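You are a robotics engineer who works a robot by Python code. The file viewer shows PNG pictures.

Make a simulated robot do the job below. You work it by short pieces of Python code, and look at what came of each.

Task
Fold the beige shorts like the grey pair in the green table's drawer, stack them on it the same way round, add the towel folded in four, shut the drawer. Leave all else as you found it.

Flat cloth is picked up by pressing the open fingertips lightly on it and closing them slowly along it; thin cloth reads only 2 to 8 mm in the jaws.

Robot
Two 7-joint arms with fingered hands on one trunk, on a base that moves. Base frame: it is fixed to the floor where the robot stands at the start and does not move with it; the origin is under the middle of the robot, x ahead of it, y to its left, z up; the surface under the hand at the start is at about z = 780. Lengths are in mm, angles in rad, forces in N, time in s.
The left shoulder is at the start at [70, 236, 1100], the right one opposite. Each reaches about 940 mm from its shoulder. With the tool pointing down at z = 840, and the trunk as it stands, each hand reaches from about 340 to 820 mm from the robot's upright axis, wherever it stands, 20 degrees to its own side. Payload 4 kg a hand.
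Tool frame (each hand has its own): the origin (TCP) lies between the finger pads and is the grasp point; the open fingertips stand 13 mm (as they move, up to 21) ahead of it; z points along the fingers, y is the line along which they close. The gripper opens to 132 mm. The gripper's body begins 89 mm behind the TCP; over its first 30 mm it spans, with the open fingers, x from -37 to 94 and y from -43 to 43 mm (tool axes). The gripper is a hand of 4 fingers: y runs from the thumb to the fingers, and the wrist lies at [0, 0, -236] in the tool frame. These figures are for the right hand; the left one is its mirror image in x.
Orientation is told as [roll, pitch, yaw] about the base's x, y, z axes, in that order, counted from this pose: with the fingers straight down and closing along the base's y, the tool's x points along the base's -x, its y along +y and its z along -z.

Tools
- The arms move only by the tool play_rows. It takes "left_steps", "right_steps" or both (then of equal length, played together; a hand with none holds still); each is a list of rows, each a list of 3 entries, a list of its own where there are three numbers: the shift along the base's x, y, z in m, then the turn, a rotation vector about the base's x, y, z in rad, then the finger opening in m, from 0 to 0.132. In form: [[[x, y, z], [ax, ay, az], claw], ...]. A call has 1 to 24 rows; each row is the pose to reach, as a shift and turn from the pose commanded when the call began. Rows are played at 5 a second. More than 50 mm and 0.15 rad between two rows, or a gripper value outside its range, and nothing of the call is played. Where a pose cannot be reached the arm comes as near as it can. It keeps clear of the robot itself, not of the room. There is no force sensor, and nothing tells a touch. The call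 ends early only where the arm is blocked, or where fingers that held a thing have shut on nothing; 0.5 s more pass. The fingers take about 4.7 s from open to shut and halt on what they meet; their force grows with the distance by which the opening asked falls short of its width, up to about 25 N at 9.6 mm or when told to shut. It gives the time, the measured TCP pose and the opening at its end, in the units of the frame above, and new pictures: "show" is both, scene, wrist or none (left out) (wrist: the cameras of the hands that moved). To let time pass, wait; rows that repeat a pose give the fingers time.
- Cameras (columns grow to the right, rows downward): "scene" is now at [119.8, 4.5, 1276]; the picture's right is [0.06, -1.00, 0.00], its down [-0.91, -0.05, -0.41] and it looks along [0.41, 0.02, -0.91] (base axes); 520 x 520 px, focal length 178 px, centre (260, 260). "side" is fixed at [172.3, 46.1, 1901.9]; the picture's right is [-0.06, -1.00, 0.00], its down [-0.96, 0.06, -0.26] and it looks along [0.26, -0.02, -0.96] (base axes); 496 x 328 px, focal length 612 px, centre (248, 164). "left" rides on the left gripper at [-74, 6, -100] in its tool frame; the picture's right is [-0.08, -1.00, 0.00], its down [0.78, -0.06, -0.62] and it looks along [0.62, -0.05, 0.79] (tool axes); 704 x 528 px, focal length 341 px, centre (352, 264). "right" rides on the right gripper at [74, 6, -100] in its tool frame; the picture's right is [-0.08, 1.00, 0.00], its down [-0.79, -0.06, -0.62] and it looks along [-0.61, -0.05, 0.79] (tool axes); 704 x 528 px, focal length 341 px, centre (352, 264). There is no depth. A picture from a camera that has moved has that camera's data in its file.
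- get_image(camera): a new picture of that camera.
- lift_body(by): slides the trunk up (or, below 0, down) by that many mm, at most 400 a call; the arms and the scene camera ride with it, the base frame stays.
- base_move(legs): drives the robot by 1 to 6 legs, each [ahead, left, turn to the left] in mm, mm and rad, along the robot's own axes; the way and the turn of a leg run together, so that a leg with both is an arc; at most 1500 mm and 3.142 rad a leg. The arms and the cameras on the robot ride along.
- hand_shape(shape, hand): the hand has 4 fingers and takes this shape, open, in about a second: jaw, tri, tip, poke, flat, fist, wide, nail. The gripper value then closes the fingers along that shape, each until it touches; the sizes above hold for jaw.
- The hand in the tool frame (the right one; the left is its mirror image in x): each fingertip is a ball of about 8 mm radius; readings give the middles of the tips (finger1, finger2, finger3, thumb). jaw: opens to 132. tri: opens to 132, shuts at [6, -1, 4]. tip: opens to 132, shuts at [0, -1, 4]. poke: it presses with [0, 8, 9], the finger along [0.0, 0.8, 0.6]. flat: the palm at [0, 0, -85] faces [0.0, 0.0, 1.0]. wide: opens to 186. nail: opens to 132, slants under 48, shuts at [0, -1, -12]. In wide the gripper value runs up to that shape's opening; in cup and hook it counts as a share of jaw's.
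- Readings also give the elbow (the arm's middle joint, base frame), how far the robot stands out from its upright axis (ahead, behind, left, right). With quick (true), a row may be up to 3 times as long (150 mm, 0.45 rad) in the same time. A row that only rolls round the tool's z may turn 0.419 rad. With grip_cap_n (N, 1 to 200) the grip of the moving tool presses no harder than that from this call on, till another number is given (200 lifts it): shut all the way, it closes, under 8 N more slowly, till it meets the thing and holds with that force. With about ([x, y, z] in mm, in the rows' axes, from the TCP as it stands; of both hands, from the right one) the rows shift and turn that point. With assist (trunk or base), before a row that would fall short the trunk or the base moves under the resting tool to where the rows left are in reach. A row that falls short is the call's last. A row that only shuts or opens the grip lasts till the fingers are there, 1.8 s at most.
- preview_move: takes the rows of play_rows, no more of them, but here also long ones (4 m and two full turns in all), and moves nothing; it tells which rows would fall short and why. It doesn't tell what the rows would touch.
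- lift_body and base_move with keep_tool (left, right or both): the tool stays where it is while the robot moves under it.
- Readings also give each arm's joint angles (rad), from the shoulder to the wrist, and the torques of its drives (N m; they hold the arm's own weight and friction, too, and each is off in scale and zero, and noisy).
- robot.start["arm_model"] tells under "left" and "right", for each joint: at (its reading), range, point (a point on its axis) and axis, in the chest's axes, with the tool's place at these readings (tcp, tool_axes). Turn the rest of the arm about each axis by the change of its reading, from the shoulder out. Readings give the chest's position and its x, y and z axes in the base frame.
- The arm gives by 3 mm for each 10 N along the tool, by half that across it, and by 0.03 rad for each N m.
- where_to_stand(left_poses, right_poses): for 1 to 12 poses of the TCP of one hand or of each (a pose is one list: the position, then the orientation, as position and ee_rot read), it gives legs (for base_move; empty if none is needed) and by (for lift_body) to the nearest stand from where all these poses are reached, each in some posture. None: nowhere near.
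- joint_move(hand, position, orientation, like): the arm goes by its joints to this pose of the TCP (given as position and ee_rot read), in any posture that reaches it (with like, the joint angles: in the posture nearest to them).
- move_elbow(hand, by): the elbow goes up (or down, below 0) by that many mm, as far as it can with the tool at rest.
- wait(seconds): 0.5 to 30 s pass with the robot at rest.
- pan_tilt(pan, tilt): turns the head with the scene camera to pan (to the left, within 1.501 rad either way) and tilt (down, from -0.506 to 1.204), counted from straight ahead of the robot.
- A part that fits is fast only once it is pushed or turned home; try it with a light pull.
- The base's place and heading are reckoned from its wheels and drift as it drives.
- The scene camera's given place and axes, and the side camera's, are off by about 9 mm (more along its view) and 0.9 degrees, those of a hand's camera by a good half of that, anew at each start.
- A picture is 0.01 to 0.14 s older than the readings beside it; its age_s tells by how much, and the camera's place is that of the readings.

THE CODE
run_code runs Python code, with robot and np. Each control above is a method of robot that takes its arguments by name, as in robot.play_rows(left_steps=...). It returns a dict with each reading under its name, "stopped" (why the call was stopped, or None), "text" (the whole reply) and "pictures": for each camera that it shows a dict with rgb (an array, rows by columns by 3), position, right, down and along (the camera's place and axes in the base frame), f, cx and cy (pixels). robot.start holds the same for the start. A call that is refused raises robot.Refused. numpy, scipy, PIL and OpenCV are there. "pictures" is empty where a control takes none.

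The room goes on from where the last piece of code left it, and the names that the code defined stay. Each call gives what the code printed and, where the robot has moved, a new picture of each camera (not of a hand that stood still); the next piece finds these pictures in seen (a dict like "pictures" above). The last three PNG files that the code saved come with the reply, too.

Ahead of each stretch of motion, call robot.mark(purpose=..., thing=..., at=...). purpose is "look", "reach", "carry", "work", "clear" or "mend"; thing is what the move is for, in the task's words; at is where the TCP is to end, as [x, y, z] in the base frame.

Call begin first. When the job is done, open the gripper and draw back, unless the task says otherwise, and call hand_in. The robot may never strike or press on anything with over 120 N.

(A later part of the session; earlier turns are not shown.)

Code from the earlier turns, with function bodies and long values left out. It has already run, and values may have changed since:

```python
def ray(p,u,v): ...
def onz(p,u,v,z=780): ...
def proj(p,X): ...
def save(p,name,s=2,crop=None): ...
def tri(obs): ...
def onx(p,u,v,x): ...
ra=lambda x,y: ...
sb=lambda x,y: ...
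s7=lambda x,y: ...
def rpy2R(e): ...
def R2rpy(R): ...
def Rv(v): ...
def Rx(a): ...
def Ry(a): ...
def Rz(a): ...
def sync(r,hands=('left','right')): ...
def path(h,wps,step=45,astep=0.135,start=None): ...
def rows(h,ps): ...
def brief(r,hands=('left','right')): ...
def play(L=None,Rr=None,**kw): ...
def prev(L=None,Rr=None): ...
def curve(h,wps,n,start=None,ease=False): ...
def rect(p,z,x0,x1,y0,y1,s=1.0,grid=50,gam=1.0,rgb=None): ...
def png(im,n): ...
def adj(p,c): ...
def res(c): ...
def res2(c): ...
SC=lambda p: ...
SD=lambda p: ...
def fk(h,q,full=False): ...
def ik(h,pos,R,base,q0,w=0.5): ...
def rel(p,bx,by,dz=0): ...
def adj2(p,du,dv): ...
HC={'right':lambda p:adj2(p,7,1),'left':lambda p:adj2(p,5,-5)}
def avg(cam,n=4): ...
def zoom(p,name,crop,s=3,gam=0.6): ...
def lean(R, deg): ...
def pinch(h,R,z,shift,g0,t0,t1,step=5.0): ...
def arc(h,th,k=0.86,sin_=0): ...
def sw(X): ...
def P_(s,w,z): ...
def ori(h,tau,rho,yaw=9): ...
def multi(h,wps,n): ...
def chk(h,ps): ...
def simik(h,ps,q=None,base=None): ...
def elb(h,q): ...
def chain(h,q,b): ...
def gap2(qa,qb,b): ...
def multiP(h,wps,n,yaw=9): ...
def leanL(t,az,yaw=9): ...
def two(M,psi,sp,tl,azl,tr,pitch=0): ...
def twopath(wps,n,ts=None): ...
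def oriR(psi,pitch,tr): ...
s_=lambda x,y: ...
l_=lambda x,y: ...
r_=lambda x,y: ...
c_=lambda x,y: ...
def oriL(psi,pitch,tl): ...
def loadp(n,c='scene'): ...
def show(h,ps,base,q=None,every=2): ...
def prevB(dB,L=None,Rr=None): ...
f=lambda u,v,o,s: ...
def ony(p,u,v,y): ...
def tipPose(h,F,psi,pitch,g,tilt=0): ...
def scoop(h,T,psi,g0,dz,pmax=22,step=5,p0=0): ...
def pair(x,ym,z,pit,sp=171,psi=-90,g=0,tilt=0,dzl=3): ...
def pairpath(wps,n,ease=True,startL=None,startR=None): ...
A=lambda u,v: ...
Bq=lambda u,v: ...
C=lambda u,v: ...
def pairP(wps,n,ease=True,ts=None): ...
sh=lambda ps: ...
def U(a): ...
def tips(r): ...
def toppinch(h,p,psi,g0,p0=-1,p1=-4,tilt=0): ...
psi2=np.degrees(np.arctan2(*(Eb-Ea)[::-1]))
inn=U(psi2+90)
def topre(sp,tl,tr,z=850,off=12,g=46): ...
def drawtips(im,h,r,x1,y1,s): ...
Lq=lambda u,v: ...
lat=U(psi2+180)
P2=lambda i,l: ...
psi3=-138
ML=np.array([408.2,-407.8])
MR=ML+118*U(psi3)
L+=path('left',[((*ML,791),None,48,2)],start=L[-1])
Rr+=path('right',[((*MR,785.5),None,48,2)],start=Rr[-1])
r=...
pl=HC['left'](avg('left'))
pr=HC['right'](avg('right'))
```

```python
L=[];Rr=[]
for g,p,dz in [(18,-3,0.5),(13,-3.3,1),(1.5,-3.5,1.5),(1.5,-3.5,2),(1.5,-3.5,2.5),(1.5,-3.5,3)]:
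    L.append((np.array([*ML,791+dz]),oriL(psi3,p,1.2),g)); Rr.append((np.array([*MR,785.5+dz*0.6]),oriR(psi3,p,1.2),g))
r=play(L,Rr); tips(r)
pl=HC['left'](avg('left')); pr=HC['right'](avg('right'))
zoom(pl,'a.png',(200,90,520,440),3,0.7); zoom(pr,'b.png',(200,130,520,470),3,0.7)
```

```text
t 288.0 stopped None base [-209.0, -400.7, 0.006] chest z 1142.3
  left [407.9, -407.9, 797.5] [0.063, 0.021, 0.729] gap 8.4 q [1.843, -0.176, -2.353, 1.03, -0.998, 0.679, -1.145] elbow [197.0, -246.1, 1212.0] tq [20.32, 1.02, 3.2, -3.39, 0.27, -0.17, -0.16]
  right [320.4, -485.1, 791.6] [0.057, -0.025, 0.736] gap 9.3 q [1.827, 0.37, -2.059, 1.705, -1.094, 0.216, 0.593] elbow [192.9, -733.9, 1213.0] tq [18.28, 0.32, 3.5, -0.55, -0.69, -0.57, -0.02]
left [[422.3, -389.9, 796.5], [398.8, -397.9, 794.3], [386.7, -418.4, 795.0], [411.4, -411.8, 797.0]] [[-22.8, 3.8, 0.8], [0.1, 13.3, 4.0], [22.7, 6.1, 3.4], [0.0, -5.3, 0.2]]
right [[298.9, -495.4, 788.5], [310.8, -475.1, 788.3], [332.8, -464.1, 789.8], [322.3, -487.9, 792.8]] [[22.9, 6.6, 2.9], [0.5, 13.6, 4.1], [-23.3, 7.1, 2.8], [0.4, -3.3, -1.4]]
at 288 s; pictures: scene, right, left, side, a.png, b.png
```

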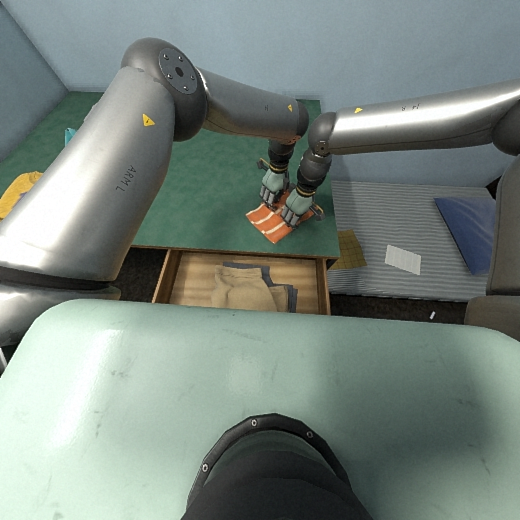

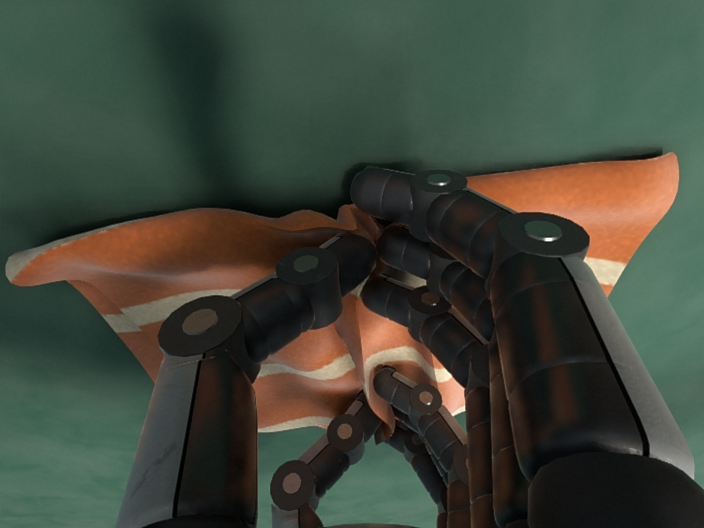

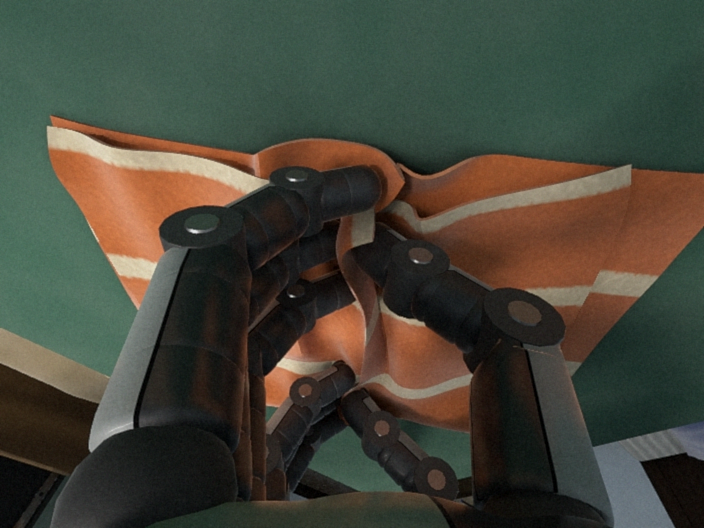

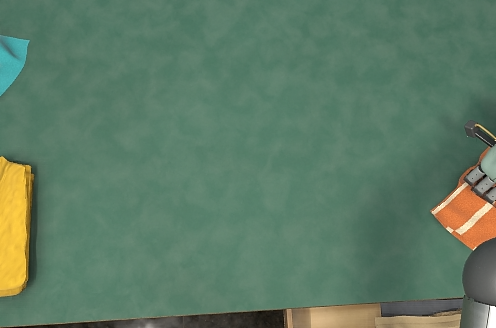

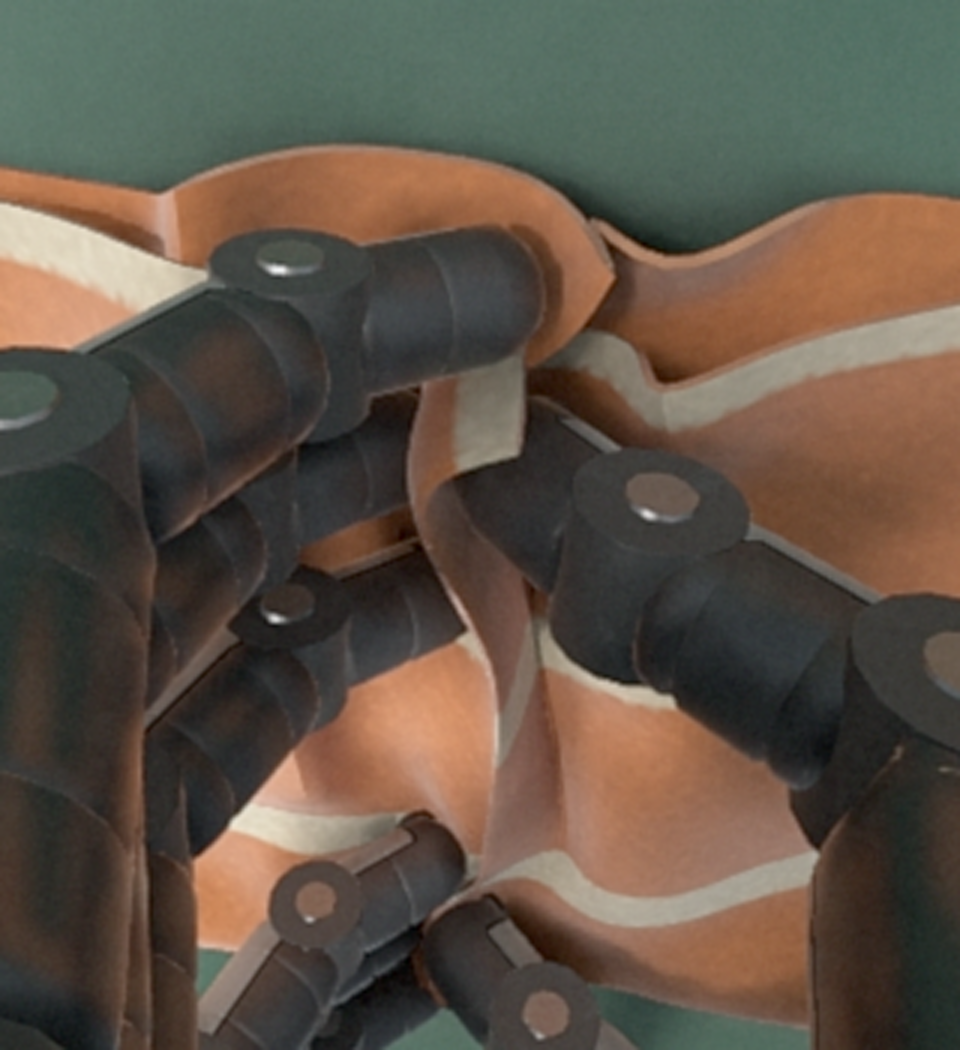

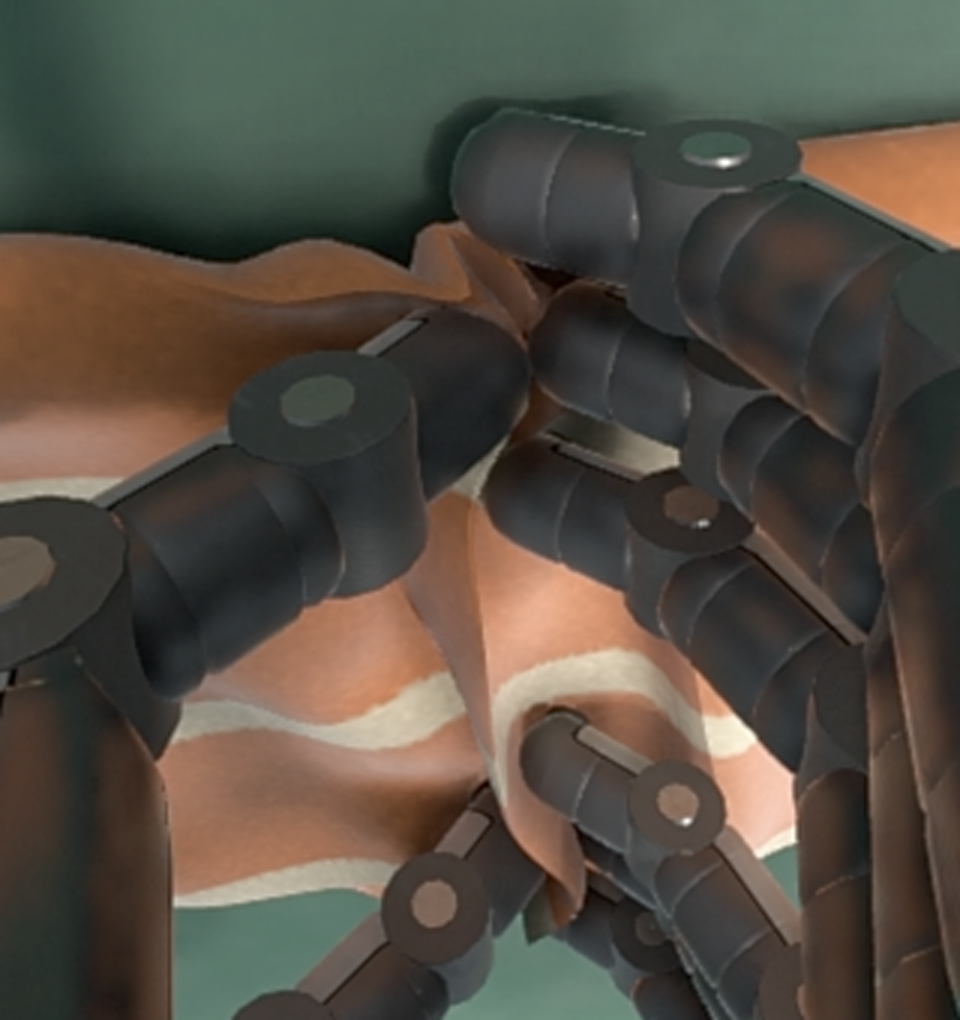

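```python
robot.mark(purpose='carry',thing='towel',at=[*MR.round(),825])
L=curve('left',[((*ML,829),oriL(psi3,0,2),1.5)],5,ease=True); Rr=curve('right',[((*MR,824),oriR(psi3,0,2),1.5)],5,ease=True)
r=play(L,Rr); tips(r)
pl=HC['left'](avg('left')); pr=HC['right'](avg('right'))
zoom(pl,'a.png',(60,60,660,440),1.9,0.7); zoom(pr,'b.png',(60,90,660,470),1.9,0.7)
```

```text
t 289.6 stopped None base [-209.0, -400.7, 0.006] chest z 1143.2
  left [408.0, -408.1, 829.3] [0.0, 0.03, 0.732] gap 1.5 q [1.888, -0.072, -2.22, 1.141, -1.052, 0.581, -1.152] elbow [198.0, -213.0, 1233.1] tq [23.99, 1.32, 5.22, -3.93, 0.15, -0.06, -0.11]
  right [320.0, -488.2, 824.5] [0.0, -0.037, 0.733] gap 0.0 q [1.894, 0.377, -2.03, 1.773, -1.152, 0.201, 0.648] elbow [186.9, -736.1, 1235.9] tq [21.61, -0.23, 6.92, -1.07, 0.04, -0.1, -0.05]
left [[424.9, -393.6, 829.0], [396.8, -396.4, 822.8], [391.8, -424.8, 828.8], [407.7, -408.1, 830.2]] [[-22.3, -0.5, -0.4], [0.3, 16.2, 6.5], [23.2, -1.6, 1.2], [0.3, 0.2, -0.9]]
right [[305.3, -506.7, 823.7], [311.4, -478.0, 817.8], [340.7, -477.0, 826.3], [316.4, -485.7, 829.0]] [[23.3, -3.9, -0.1], [-0.2, 13.3, 6.7], [-22.9, -5.5, -1.0], [0.8, 4.3, -4.5]]
at 290 s; pictures: scene, right, left, side, a.png, b.png
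```

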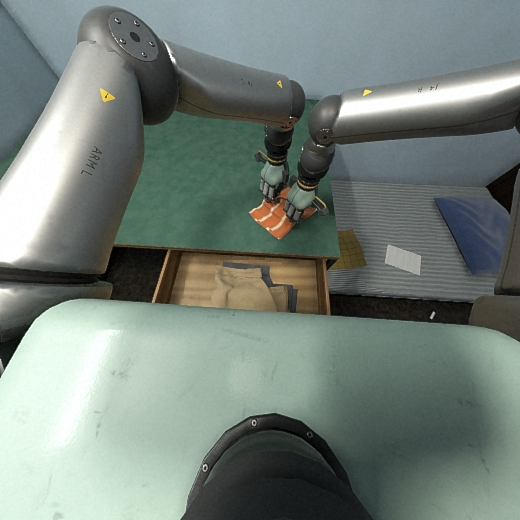

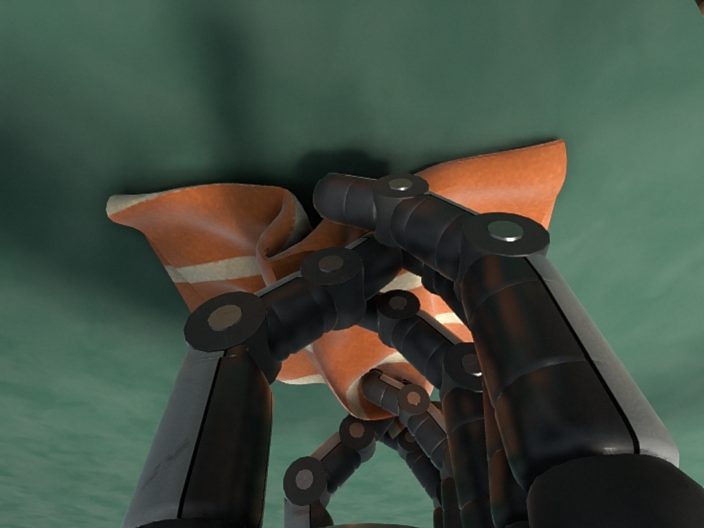

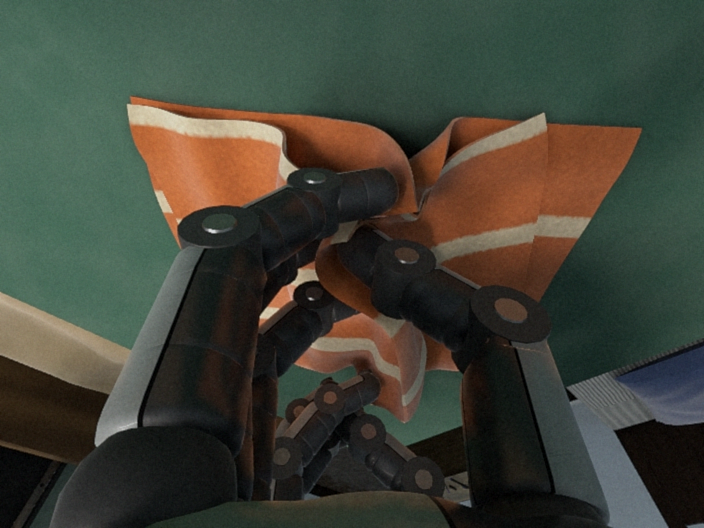

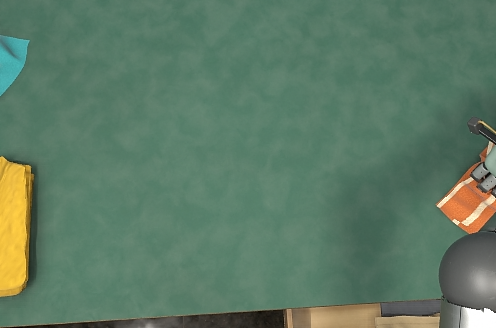

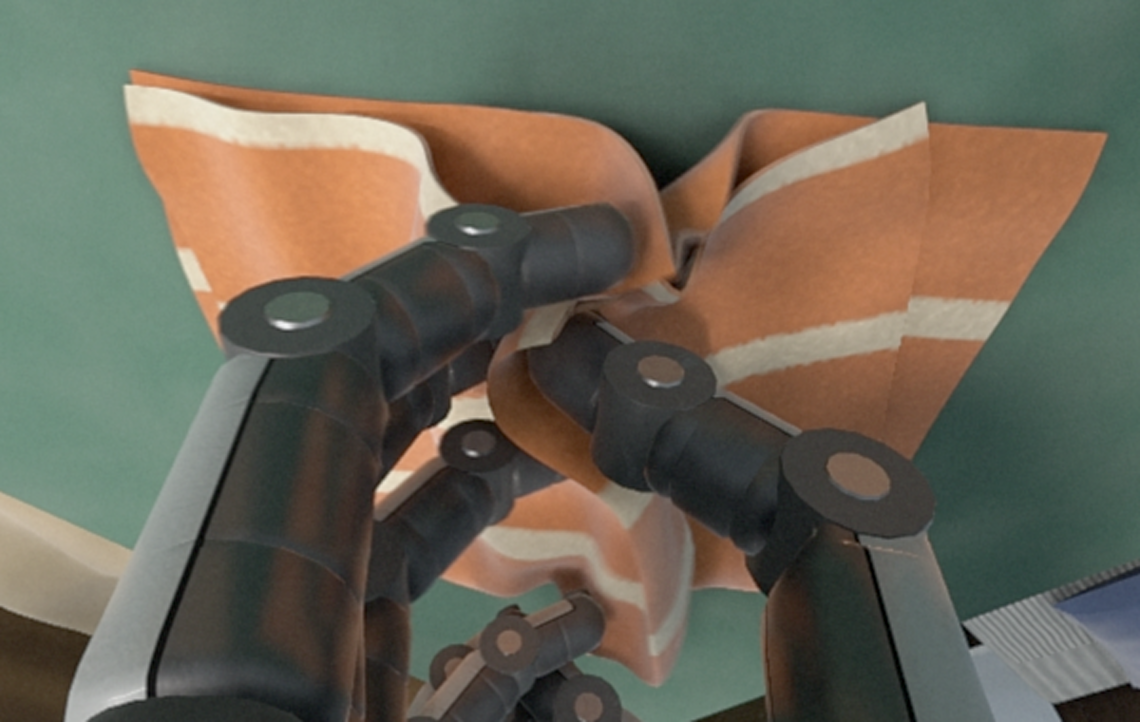

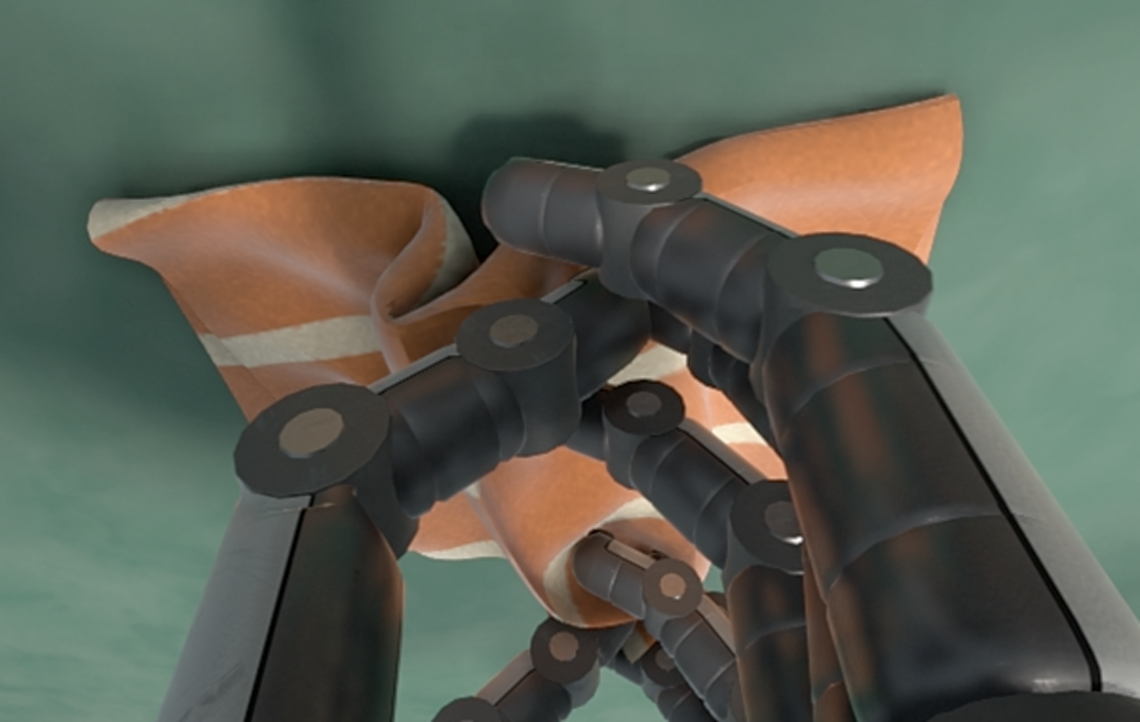

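```python
robot.mark(purpose='mend',thing='towel',at=[326,-488,792])
inn3=U(psi3+90)
Rr=curve('right',[((*(MR+2*inn3),842),oriR(psi3,-1,3),30),((*(MR+8*inn3),848),oriR(psi3,-1,3),60)],11,ease=False)
L=curve('left',[((*ML,838),oriL(psi3,0,12),1.5)],11,ease=True)
r=prev(L,Rr)
if 'every row' in r['text']: r=play(L,Rr); tips(r)
pl=HC['left'](avg('left')); pr=HC['right'](avg('right'))
zoom(pl,'a.png',(60,60,660,440),1.9,0.7); zoom(pr,'b.png',(60,90,660,470),1.9,0.7)
```

```text
every row is in reach
left fingertips at the last pose, as now bent (base frame): [[426.0, -394.0, 833.0], [396.0, -397.0, 831.0], [392.0, -425.0, 843.0], [408.0, -408.0, 839.0]]
right fingertips at the last pose, as now bent (base frame): [[313.0, -513.0, 847.0], [316.0, -482.0, 842.0], [347.0, -482.0, 850.0], [321.0, -489.0, 853.0]]
t 292.9 stopped None base [-209.0, -400.7, 0.006] chest z 1143.2
  left [408.3, -408.4, 838.2] [-0.002, 0.209, 0.728] gap 0.0 q [1.857, -0.049, -2.231, 1.023, -1.035, 0.782, -1.253] elbow [201.9, -204.9, 1223.1] tq [24.41, 0.24, 4.85, -4.1, 0.15, 0.14, -0.16]
  right [325.5, -493.2, 848.0] [0.016, -0.047, 0.733] gap 48.6 q [1.929, 0.408, -2.009, 1.772, -1.173, 0.244, 0.621] elbow [180.9, -745.9, 1247.0] tq [21.85, 0.5, 7.26, -0.8, 0.01, -0.06, -0.09]
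left [[426.1, -394.9, 833.7], [396.3, -397.4, 831.9], [394.4, -425.4, 842.8], [408.1, -407.7, 839.3]] [[-22.7, -1.8, -0.2], [0.3, 16.2, 6.5], [22.2, -3.4, 0.0], [-0.1, 0.6, -1.1]]
right [[286.3, -483.6, 841.0], [303.7, -468.5, 843.0], [321.3, -453.4, 844.5], [348.9, -518.1, 843.0]] [[23.0, 33.3, 6.5], [-0.1, 32.8, 5.5], [-23.3, 32.3, 5.1], [-0.5, -34.2, 4.5]]
at 293 s; pictures: scene, right, left, side, a.png, b.png
```

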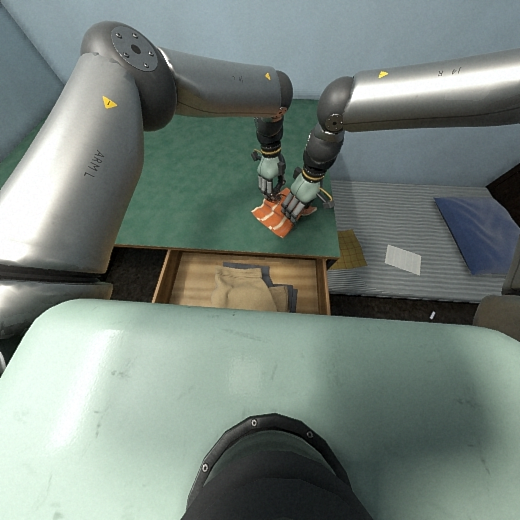

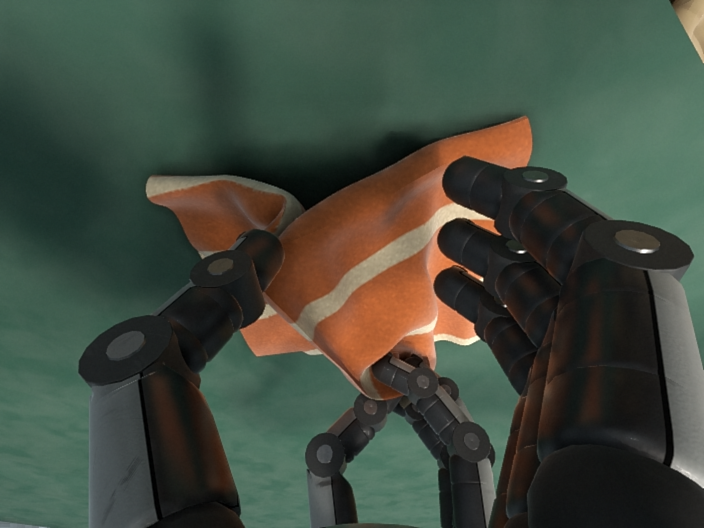

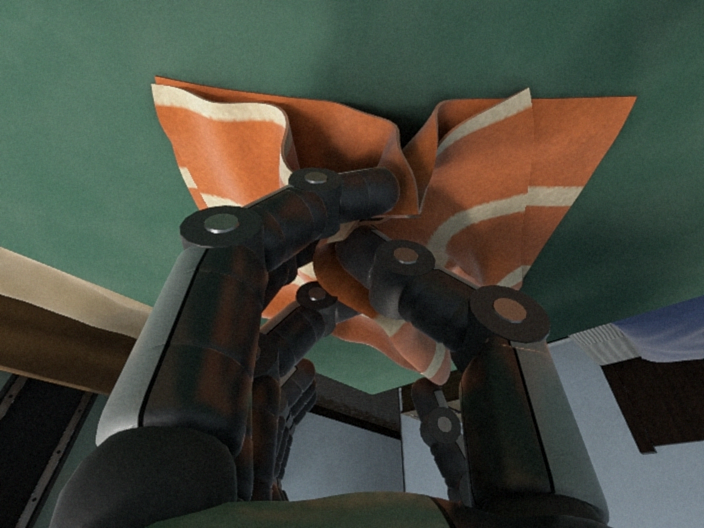

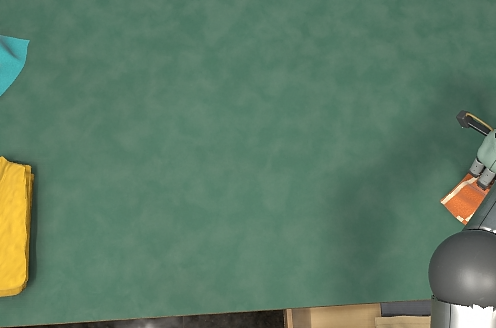

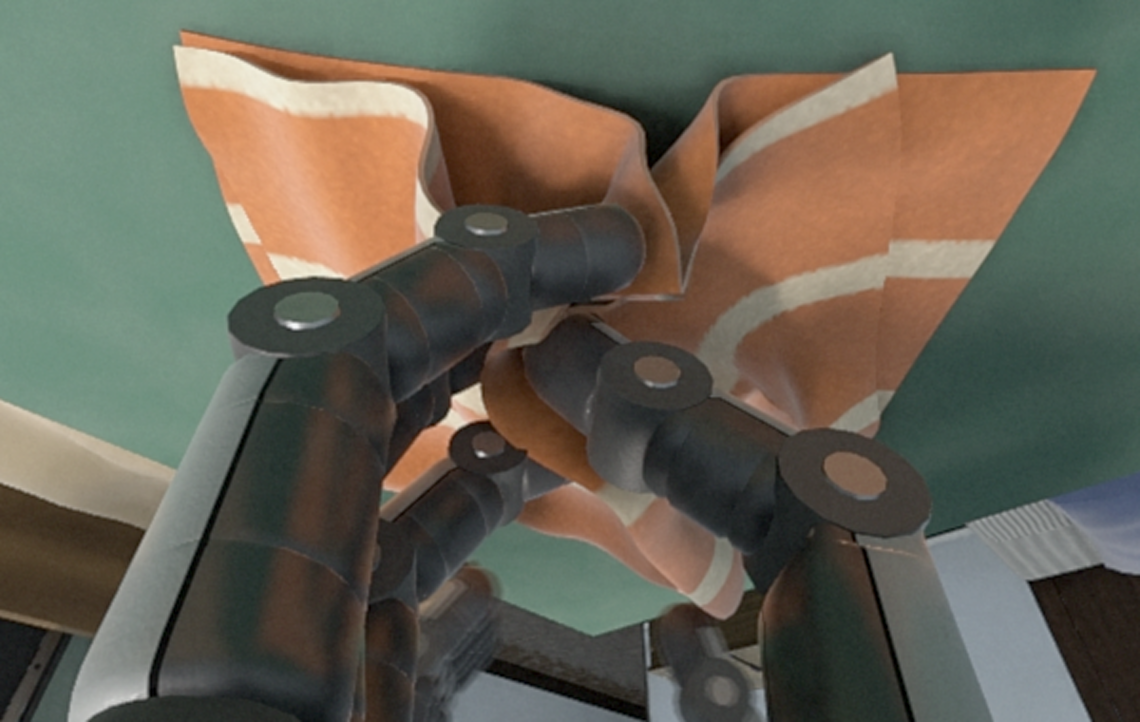

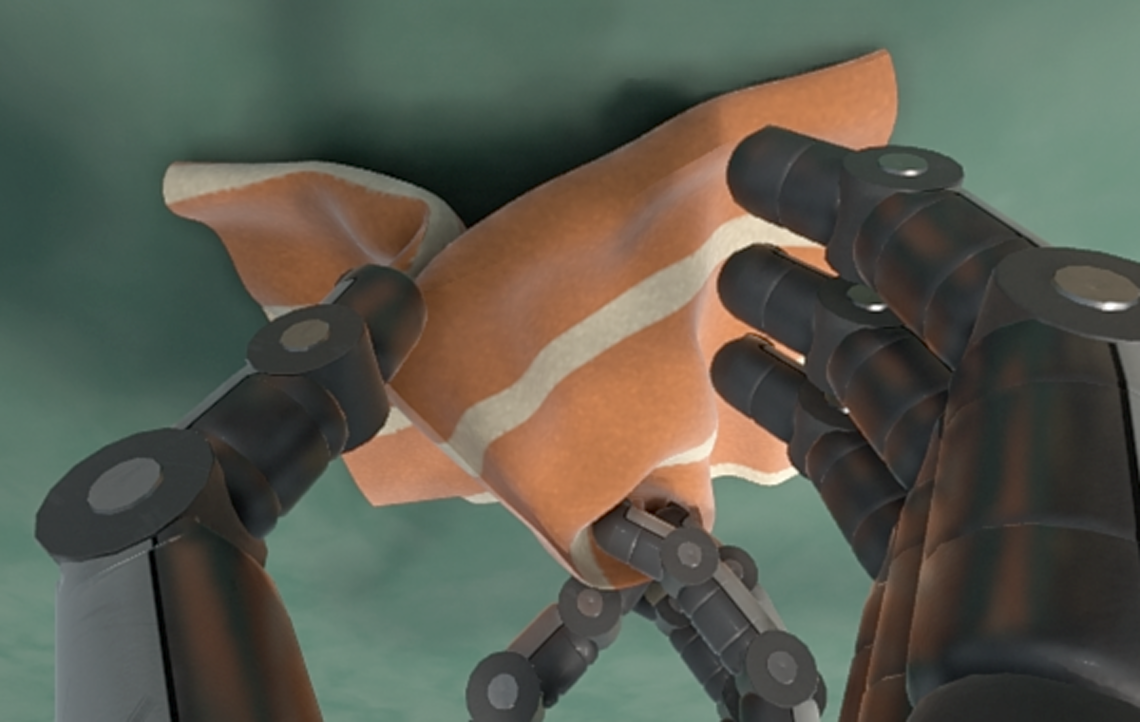

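```python
pl=HC['left'](avg('left')); pr=HC['right'](avg('right')); sc=SC(avg('scene'))
zoom(pl,'a.png',(300,250,540,420),4.5,0.7); zoom(pr,'b.png',(130,100,550,420),2.7,0.7); zoom(sc,'c.png',(240,165,335,245),10,0.8)
print('stripe2 on ridge',tri([(pl,437,371),(pr,305,327)]))
print('stripe1 on ridge',tri([(pl,390,330),(pr,368,380)]))
print('near crease corner',onz(pr,527,117,783),'far crease corner',onz(pr,147,185,786),onz(pr,147,185,795))
print('free corners',onz(pl,155,77,786),onz(pl,152,84,787),onz(pl,636,97,786),onz(pl,530,88,790))
for uv in [(440,140),(400,162),(340,190),(305,210),(283,232)]: print(uv,onz(pr,*uv,785).round(),onz(pr,*uv,800).round())
```

```text
stripe2 on ridge (array([ 379.2, -489.4,  849. ]), [array([-10.7,  -4.5]), array([-11.6,   5.8])])
stripe1 on ridge (array([ 390.9, -441.2,  850.8]), [array([-7.3, -1.3]), array([-5.7,  1.5])])
near crease corner [ 256.4 -447.4  783. ] far crease corner [ 394. -575.  786.] [ 386.7 -573.2  795. ]
free corners [ 378.4 -327.5  786. ] [ 375.7 -327.9  787. ] [ 506.5 -459.5  786. ] [ 478.3 -425.6  790. ]
(440, 140) [ 288. -473.  785.] [ 286. -479.  800.]
(400, 162) [ 308. -480.  785.] [ 304. -486.  800.]
(340, 190) [ 338. -495.  785.] [ 331. -500.  800.]
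(305, 210) [ 359. -503.  785.] [ 350. -507.  800.]
(283, 232) [ 379. -506.  785.] [ 368. -509.  800.]
at 293 s; pictures: a.png, b.png, c.png
```

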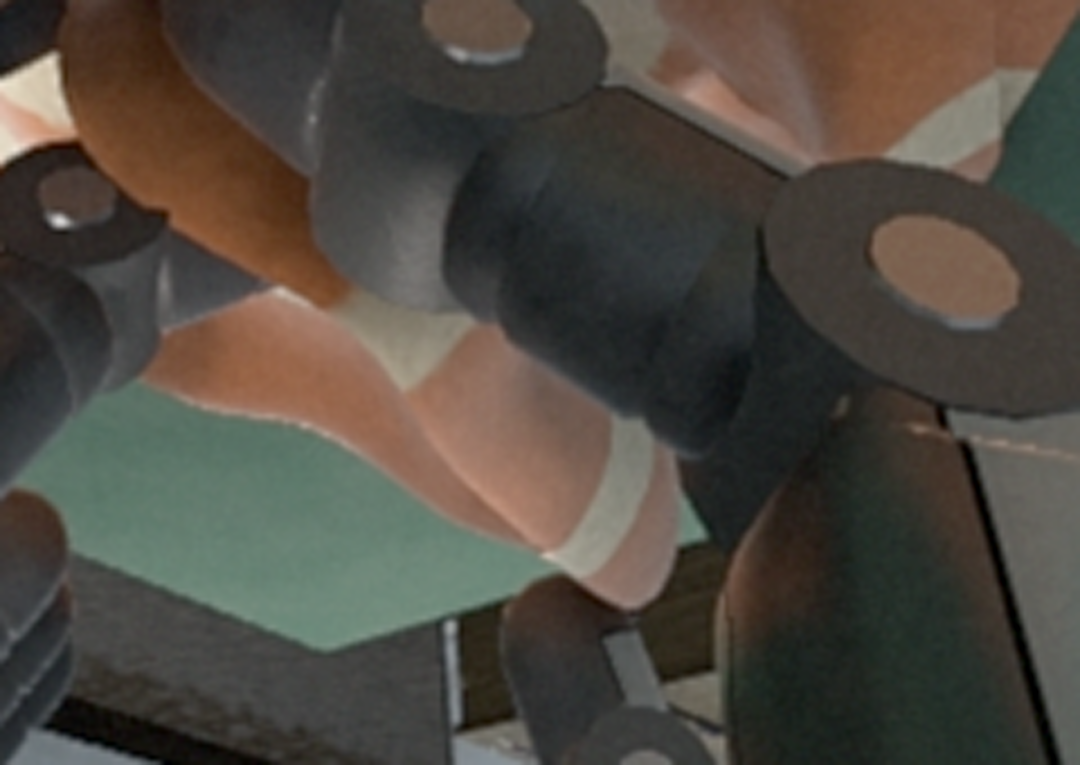

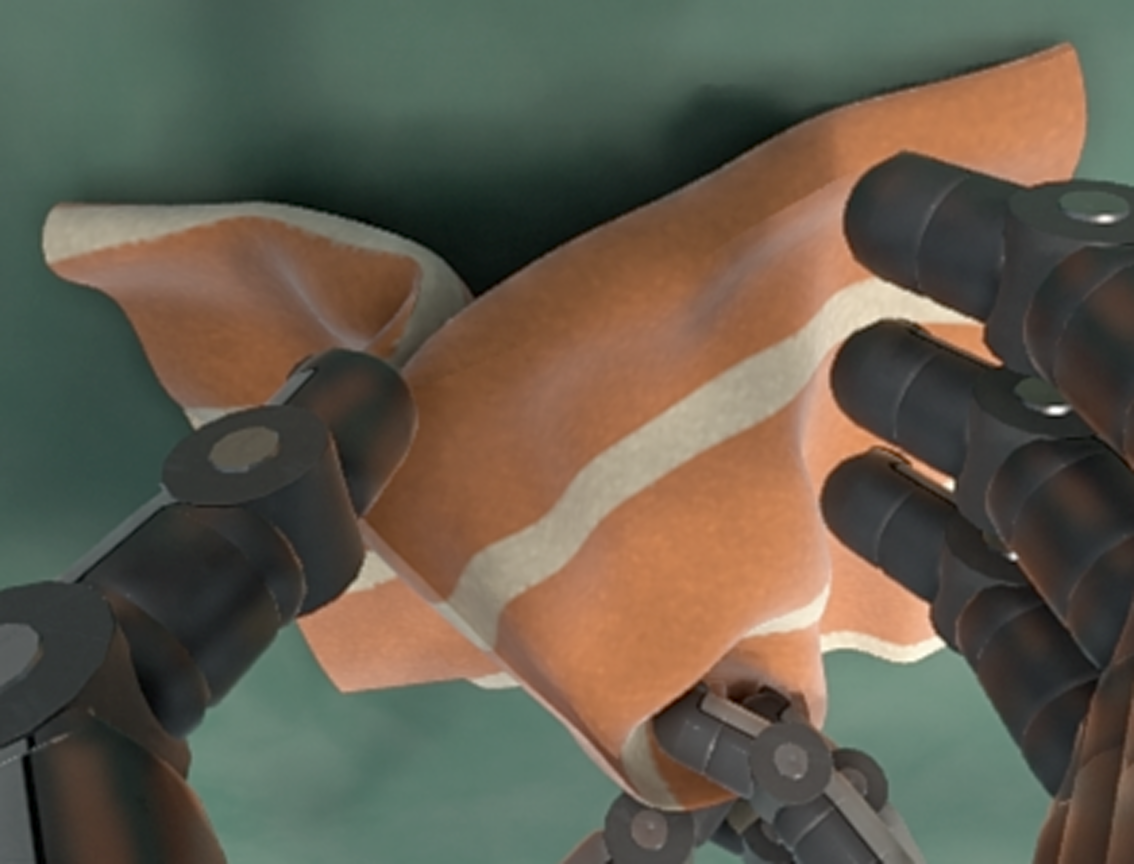

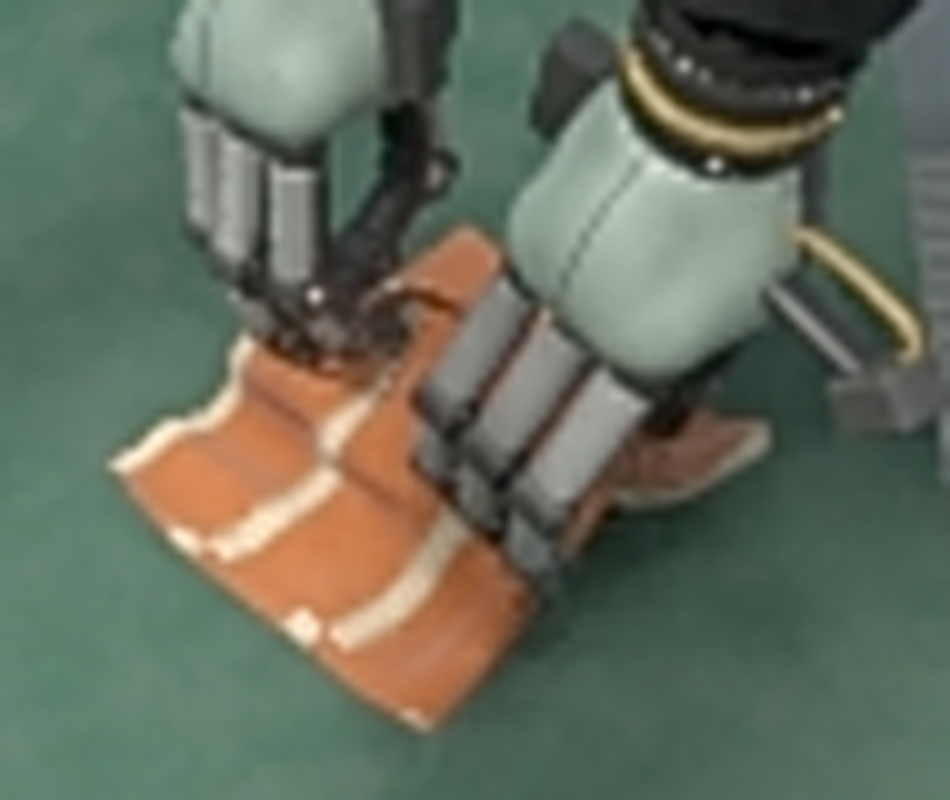

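```python
Rr=curve('right',[((322,-494,880),oriR(psi3,-1,3),58),((320,-494,888),oriR(psi3,-1,3),58)],8,ease=False)
L=path('left',[((*ML,840),oriL(psi3-2,0,12),1.5,2)]); L+=curve('left',[((*(ML+[2,0]),850),oriL(-166,0,13),1.5)],6,start=L[-1],ease=True)
r=prev(L,Rr)
if 'every row' in r['text']: r=play(L,Rr); tips(r)
pl=HC['left'](avg('left')); pr=HC['right'](avg('right')); sc=SC(avg('scene'))
zoom(pl,'a.png',(60,30,660,440),1.9,0.7); zoom(pr,'b.png',(100,70,600,420),2.2,0.7); zoom(sc,'c.png',(240,165,335,245),10,0.8)
```

```text
every row is in reach
left fingertips at the last pose, as now bent (base frame): [[432.0, -405.0, 845.0], [404.0, -393.0, 843.0], [389.0, -416.0, 855.0], [410.0, -407.0, 851.0]]
right fingertips at the last pose, as now bent (base frame): [[277.0, -481.0, 883.0], [295.0, -467.0, 884.0], [312.0, -450.0, 885.0], [345.0, -522.0, 884.0]]
t 295.7 stopped None base [-209.0, -400.7, 0.006] chest z 1143.5
  left [409.9, -408.7, 850.1] [0.002, 0.232, 0.244] gap 0.0 q [1.906, -0.216, -2.499, 0.897, -0.906, 1.073, -1.656] elbow [190.0, -256.1, 1230.1] tq [24.55, 2.04, 2.92, -5.46, -0.05, 0.07, -0.11]
  right [319.9, -494.3, 888.3] [0.023, -0.052, 0.733] gap 57.9 q [2.005, 0.431, -1.983, 1.806, -1.204, 0.316, 0.635] elbow [169.0, -753.2, 1271.1] tq [20.77, -0.46, 6.98, -1.61, 0.07, -0.08, -0.1]
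left [[432.6, -406.1, 845.5], [404.3, -393.4, 843.9], [389.1, -418.2, 855.3], [410.1, -408.0, 851.1]] [[-23.1, -3.0, -0.7], [0.3, 16.2, 6.5], [23.1, -4.2, 0.1], [-0.1, 0.6, -1.1]]
right [[278.3, -481.9, 882.8], [295.6, -466.5, 884.5], [312.1, -451.7, 886.2], [346.0, -522.9, 884.0]] [[22.9, 36.9, 5.2], [-0.3, 36.8, 4.7], [-22.6, 36.8, 4.1], [0.0, -38.8, 3.4]]
at 296 s; pictures: scene, right, left, side, a.png, b.png, c.png
```

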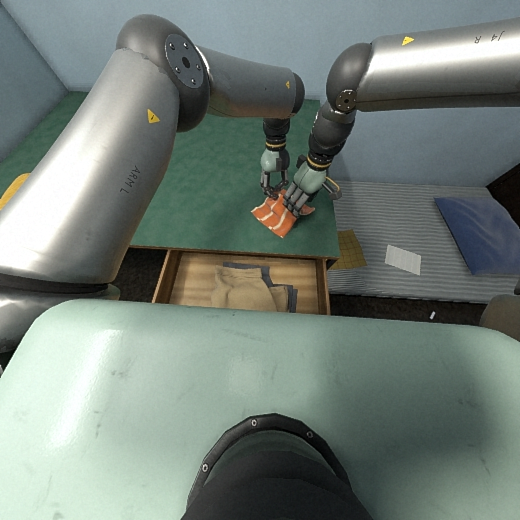

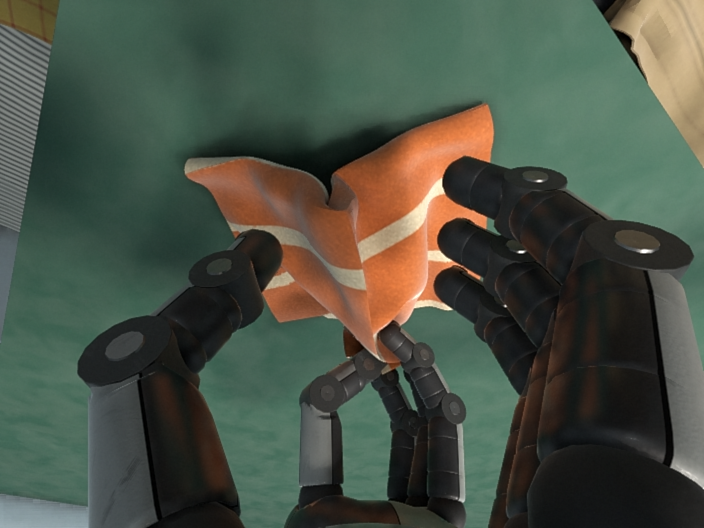

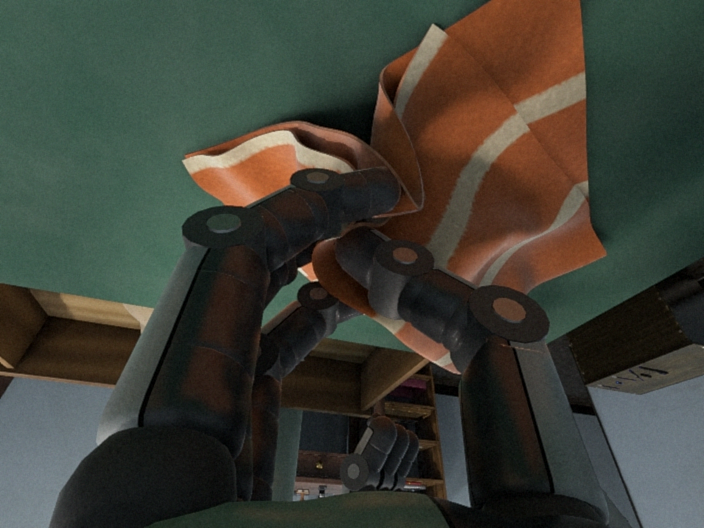

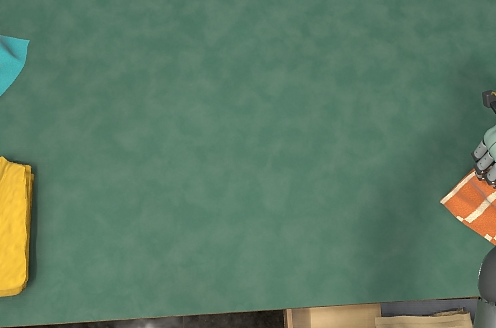

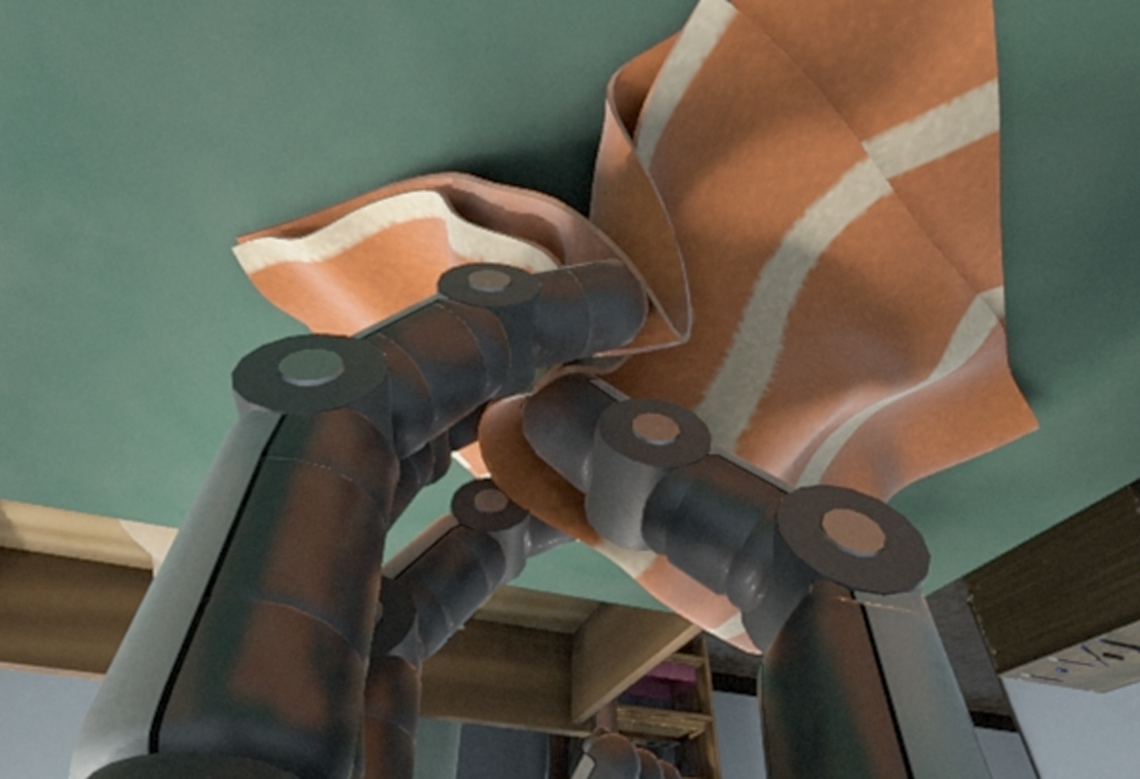

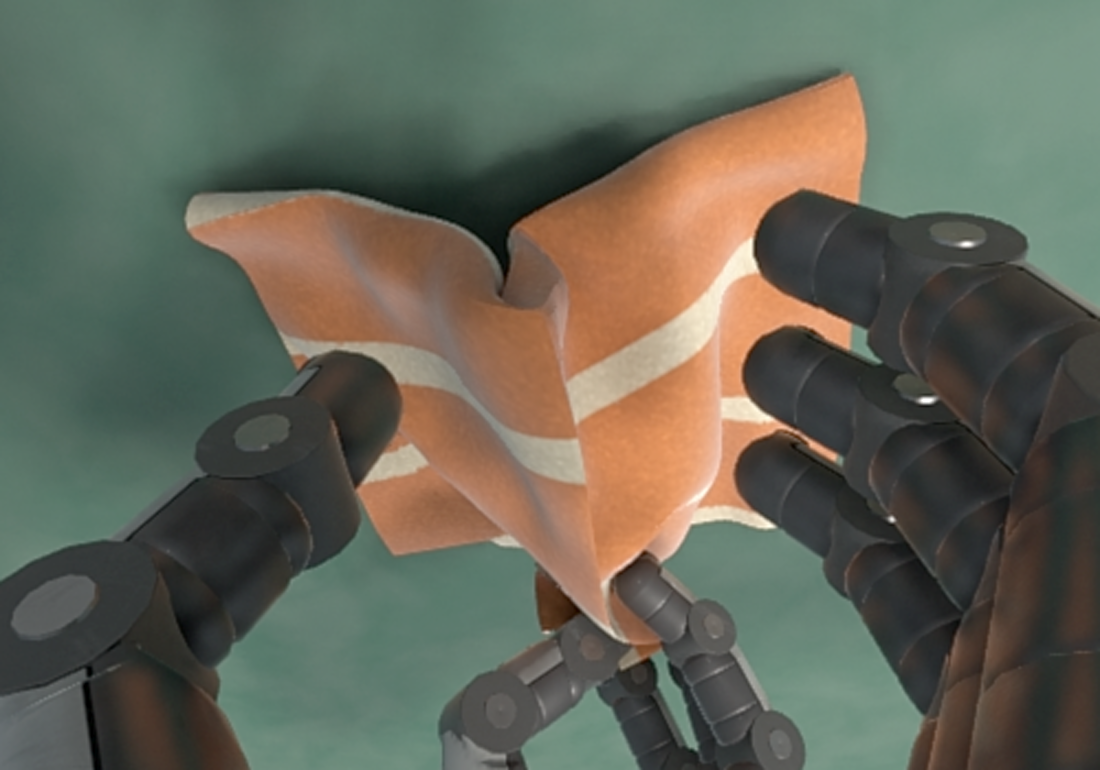

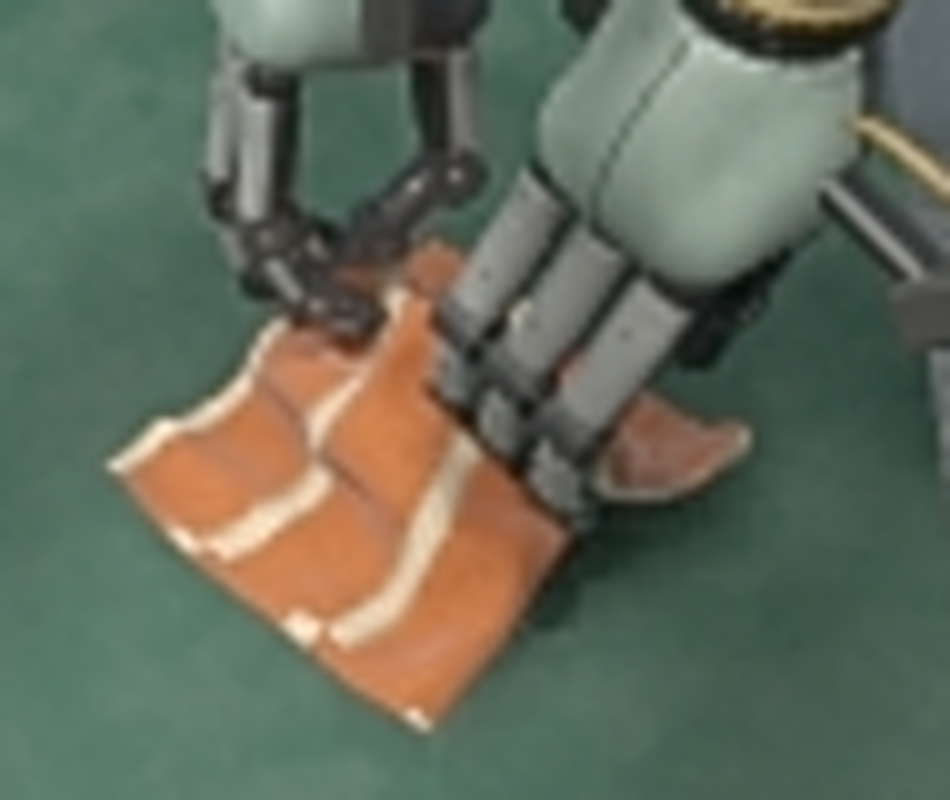

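```python
for nm,uv in dict(end=(354,208),s2=(363,277),s1=(378,352),dimpleL=(330,205),dimpleR=(335,174)).items():
    print(nm,[ (onz(pr,*uv,z).round().tolist(), round(float(np.linalg.norm(onz(pr,*uv,z)-[410,-408,855])))) for z in (815,830,845,860)])
print('s2',tri([(pr,363,277),(pl,450,371)]))
print('s2 via scene',tri([(pr,425,213),(sc,*f(455,480,(240,165),10))]))
print('corners',onz(pr,487,103,783),onz(pr,186,165,788))
```

```text
end [([342.0, -479.0, 815.0], 107), ([335.0, -485.0, 830.0], 111), ([327.0, -491.0, 845.0], 117), ([320.0, -497.0, 860.0], 126)]
s2 [([382.0, -442.0, 815.0], 60), ([371.0, -451.0, 830.0], 63), ([360.0, -460.0, 845.0], 73), ([349.0, -469.0, 860.0], 86)]
s1 [([443.0, -377.0, 815.0], 60), ([427.0, -392.0, 830.0], 34), ([411.0, -407.0, 845.0], 10), ([395.0, -422.0, 860.0], 21)]
dimpleL [([348.0, -492.0, 815.0], 111), ([341.0, -496.0, 830.0], 115), ([333.0, -501.0, 845.0], 121), ([325.0, -506.0, 860.0], 130)]
dimpleR [([331.0, -500.0, 815.0], 128), ([325.0, -504.0, 830.0], 131), ([318.0, -508.0, 845.0], 136), ([312.0, -512.0, 860.0], 143)]
s2 (array([ 348.3, -475. ,  864.6]), [array([-8.2, -0.6]), array([-7.8,  1.3])])
s2 via scene (array([ 318.4, -450.5,  835.4]), [array([-0.7, 12.9]), array([0.8, 1.8])])
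corners [ 258.  -448.4  783. ] [ 391.2 -568.3  788. ]
at 296 s; pictures: none, as the robot has not moved
```

```python
robot.mark(purpose='reach',thing='towel',at=[334,-484,833])
GR=np.array([334.,-484.]); 
Rr=curve('right',[((329,-487,862),oriR(-136,0,4),58),((*GR,833),oriR(-136,0,4),58)],5,ease=True)
Rr+=[(np.array([*GR,833]),oriR(-136,0,4),g) for g in (53,47,42,36,31,25,20,14,0,0,0,0)]
r=prev(None,Rr)
if 'every row' in r['text']: r=play(None,Rr,grip_cap_n=9); tips(r)
pl=HC['left'](avg('left')); pr=HC['right'](avg('right')); sc=SC(avg('scene'))
zoom(pr,'b.png',(100,70,600,450),2.2,0.7); zoom(sc,'c.png',(240,165,335,245),10,0.8)
```

```text
every row is in reach
right fingertips at the last pose, as now bent (base frame): [[292.0, -473.0, 827.0], [308.0, -457.0, 829.0], [325.0, -442.0, 830.0], [361.0, -512.0, 830.0]]
t 301.9 stopped None base [-209.0, -400.7, 0.006] chest z 1143.5
  right [333.5, -484.4, 833.5] [0.003, -0.07, 0.765] gap 6.6 q [1.901, 0.384, -2.021, 1.749, -1.138, 0.204, 0.595] elbow [185.9, -738.0, 1239.1] tq [21.57, 0.06, 7.07, -0.95, 0.04, -0.09, -0.06]
left [[432.4, -405.7, 845.7], [404.0, -393.0, 844.0], [388.9, -417.8, 855.5], [409.9, -407.6, 851.3]] [[-23.1, -3.0, -0.7], [0.3, 16.2, 6.5], [23.1, -4.2, 0.1], [-0.1, 0.6, -1.1]]
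right [[311.2, -494.1, 828.2], [324.6, -474.7, 829.1], [343.9, -460.6, 831.5], [339.6, -490.5, 832.9]] [[23.1, 8.4, 3.7], [0.0, 13.1, 4.5], [-23.8, 10.0, 3.7], [-0.1, -8.6, 0.6]]
at 302 s; pictures: scene, right, side, b.png, c.png
```

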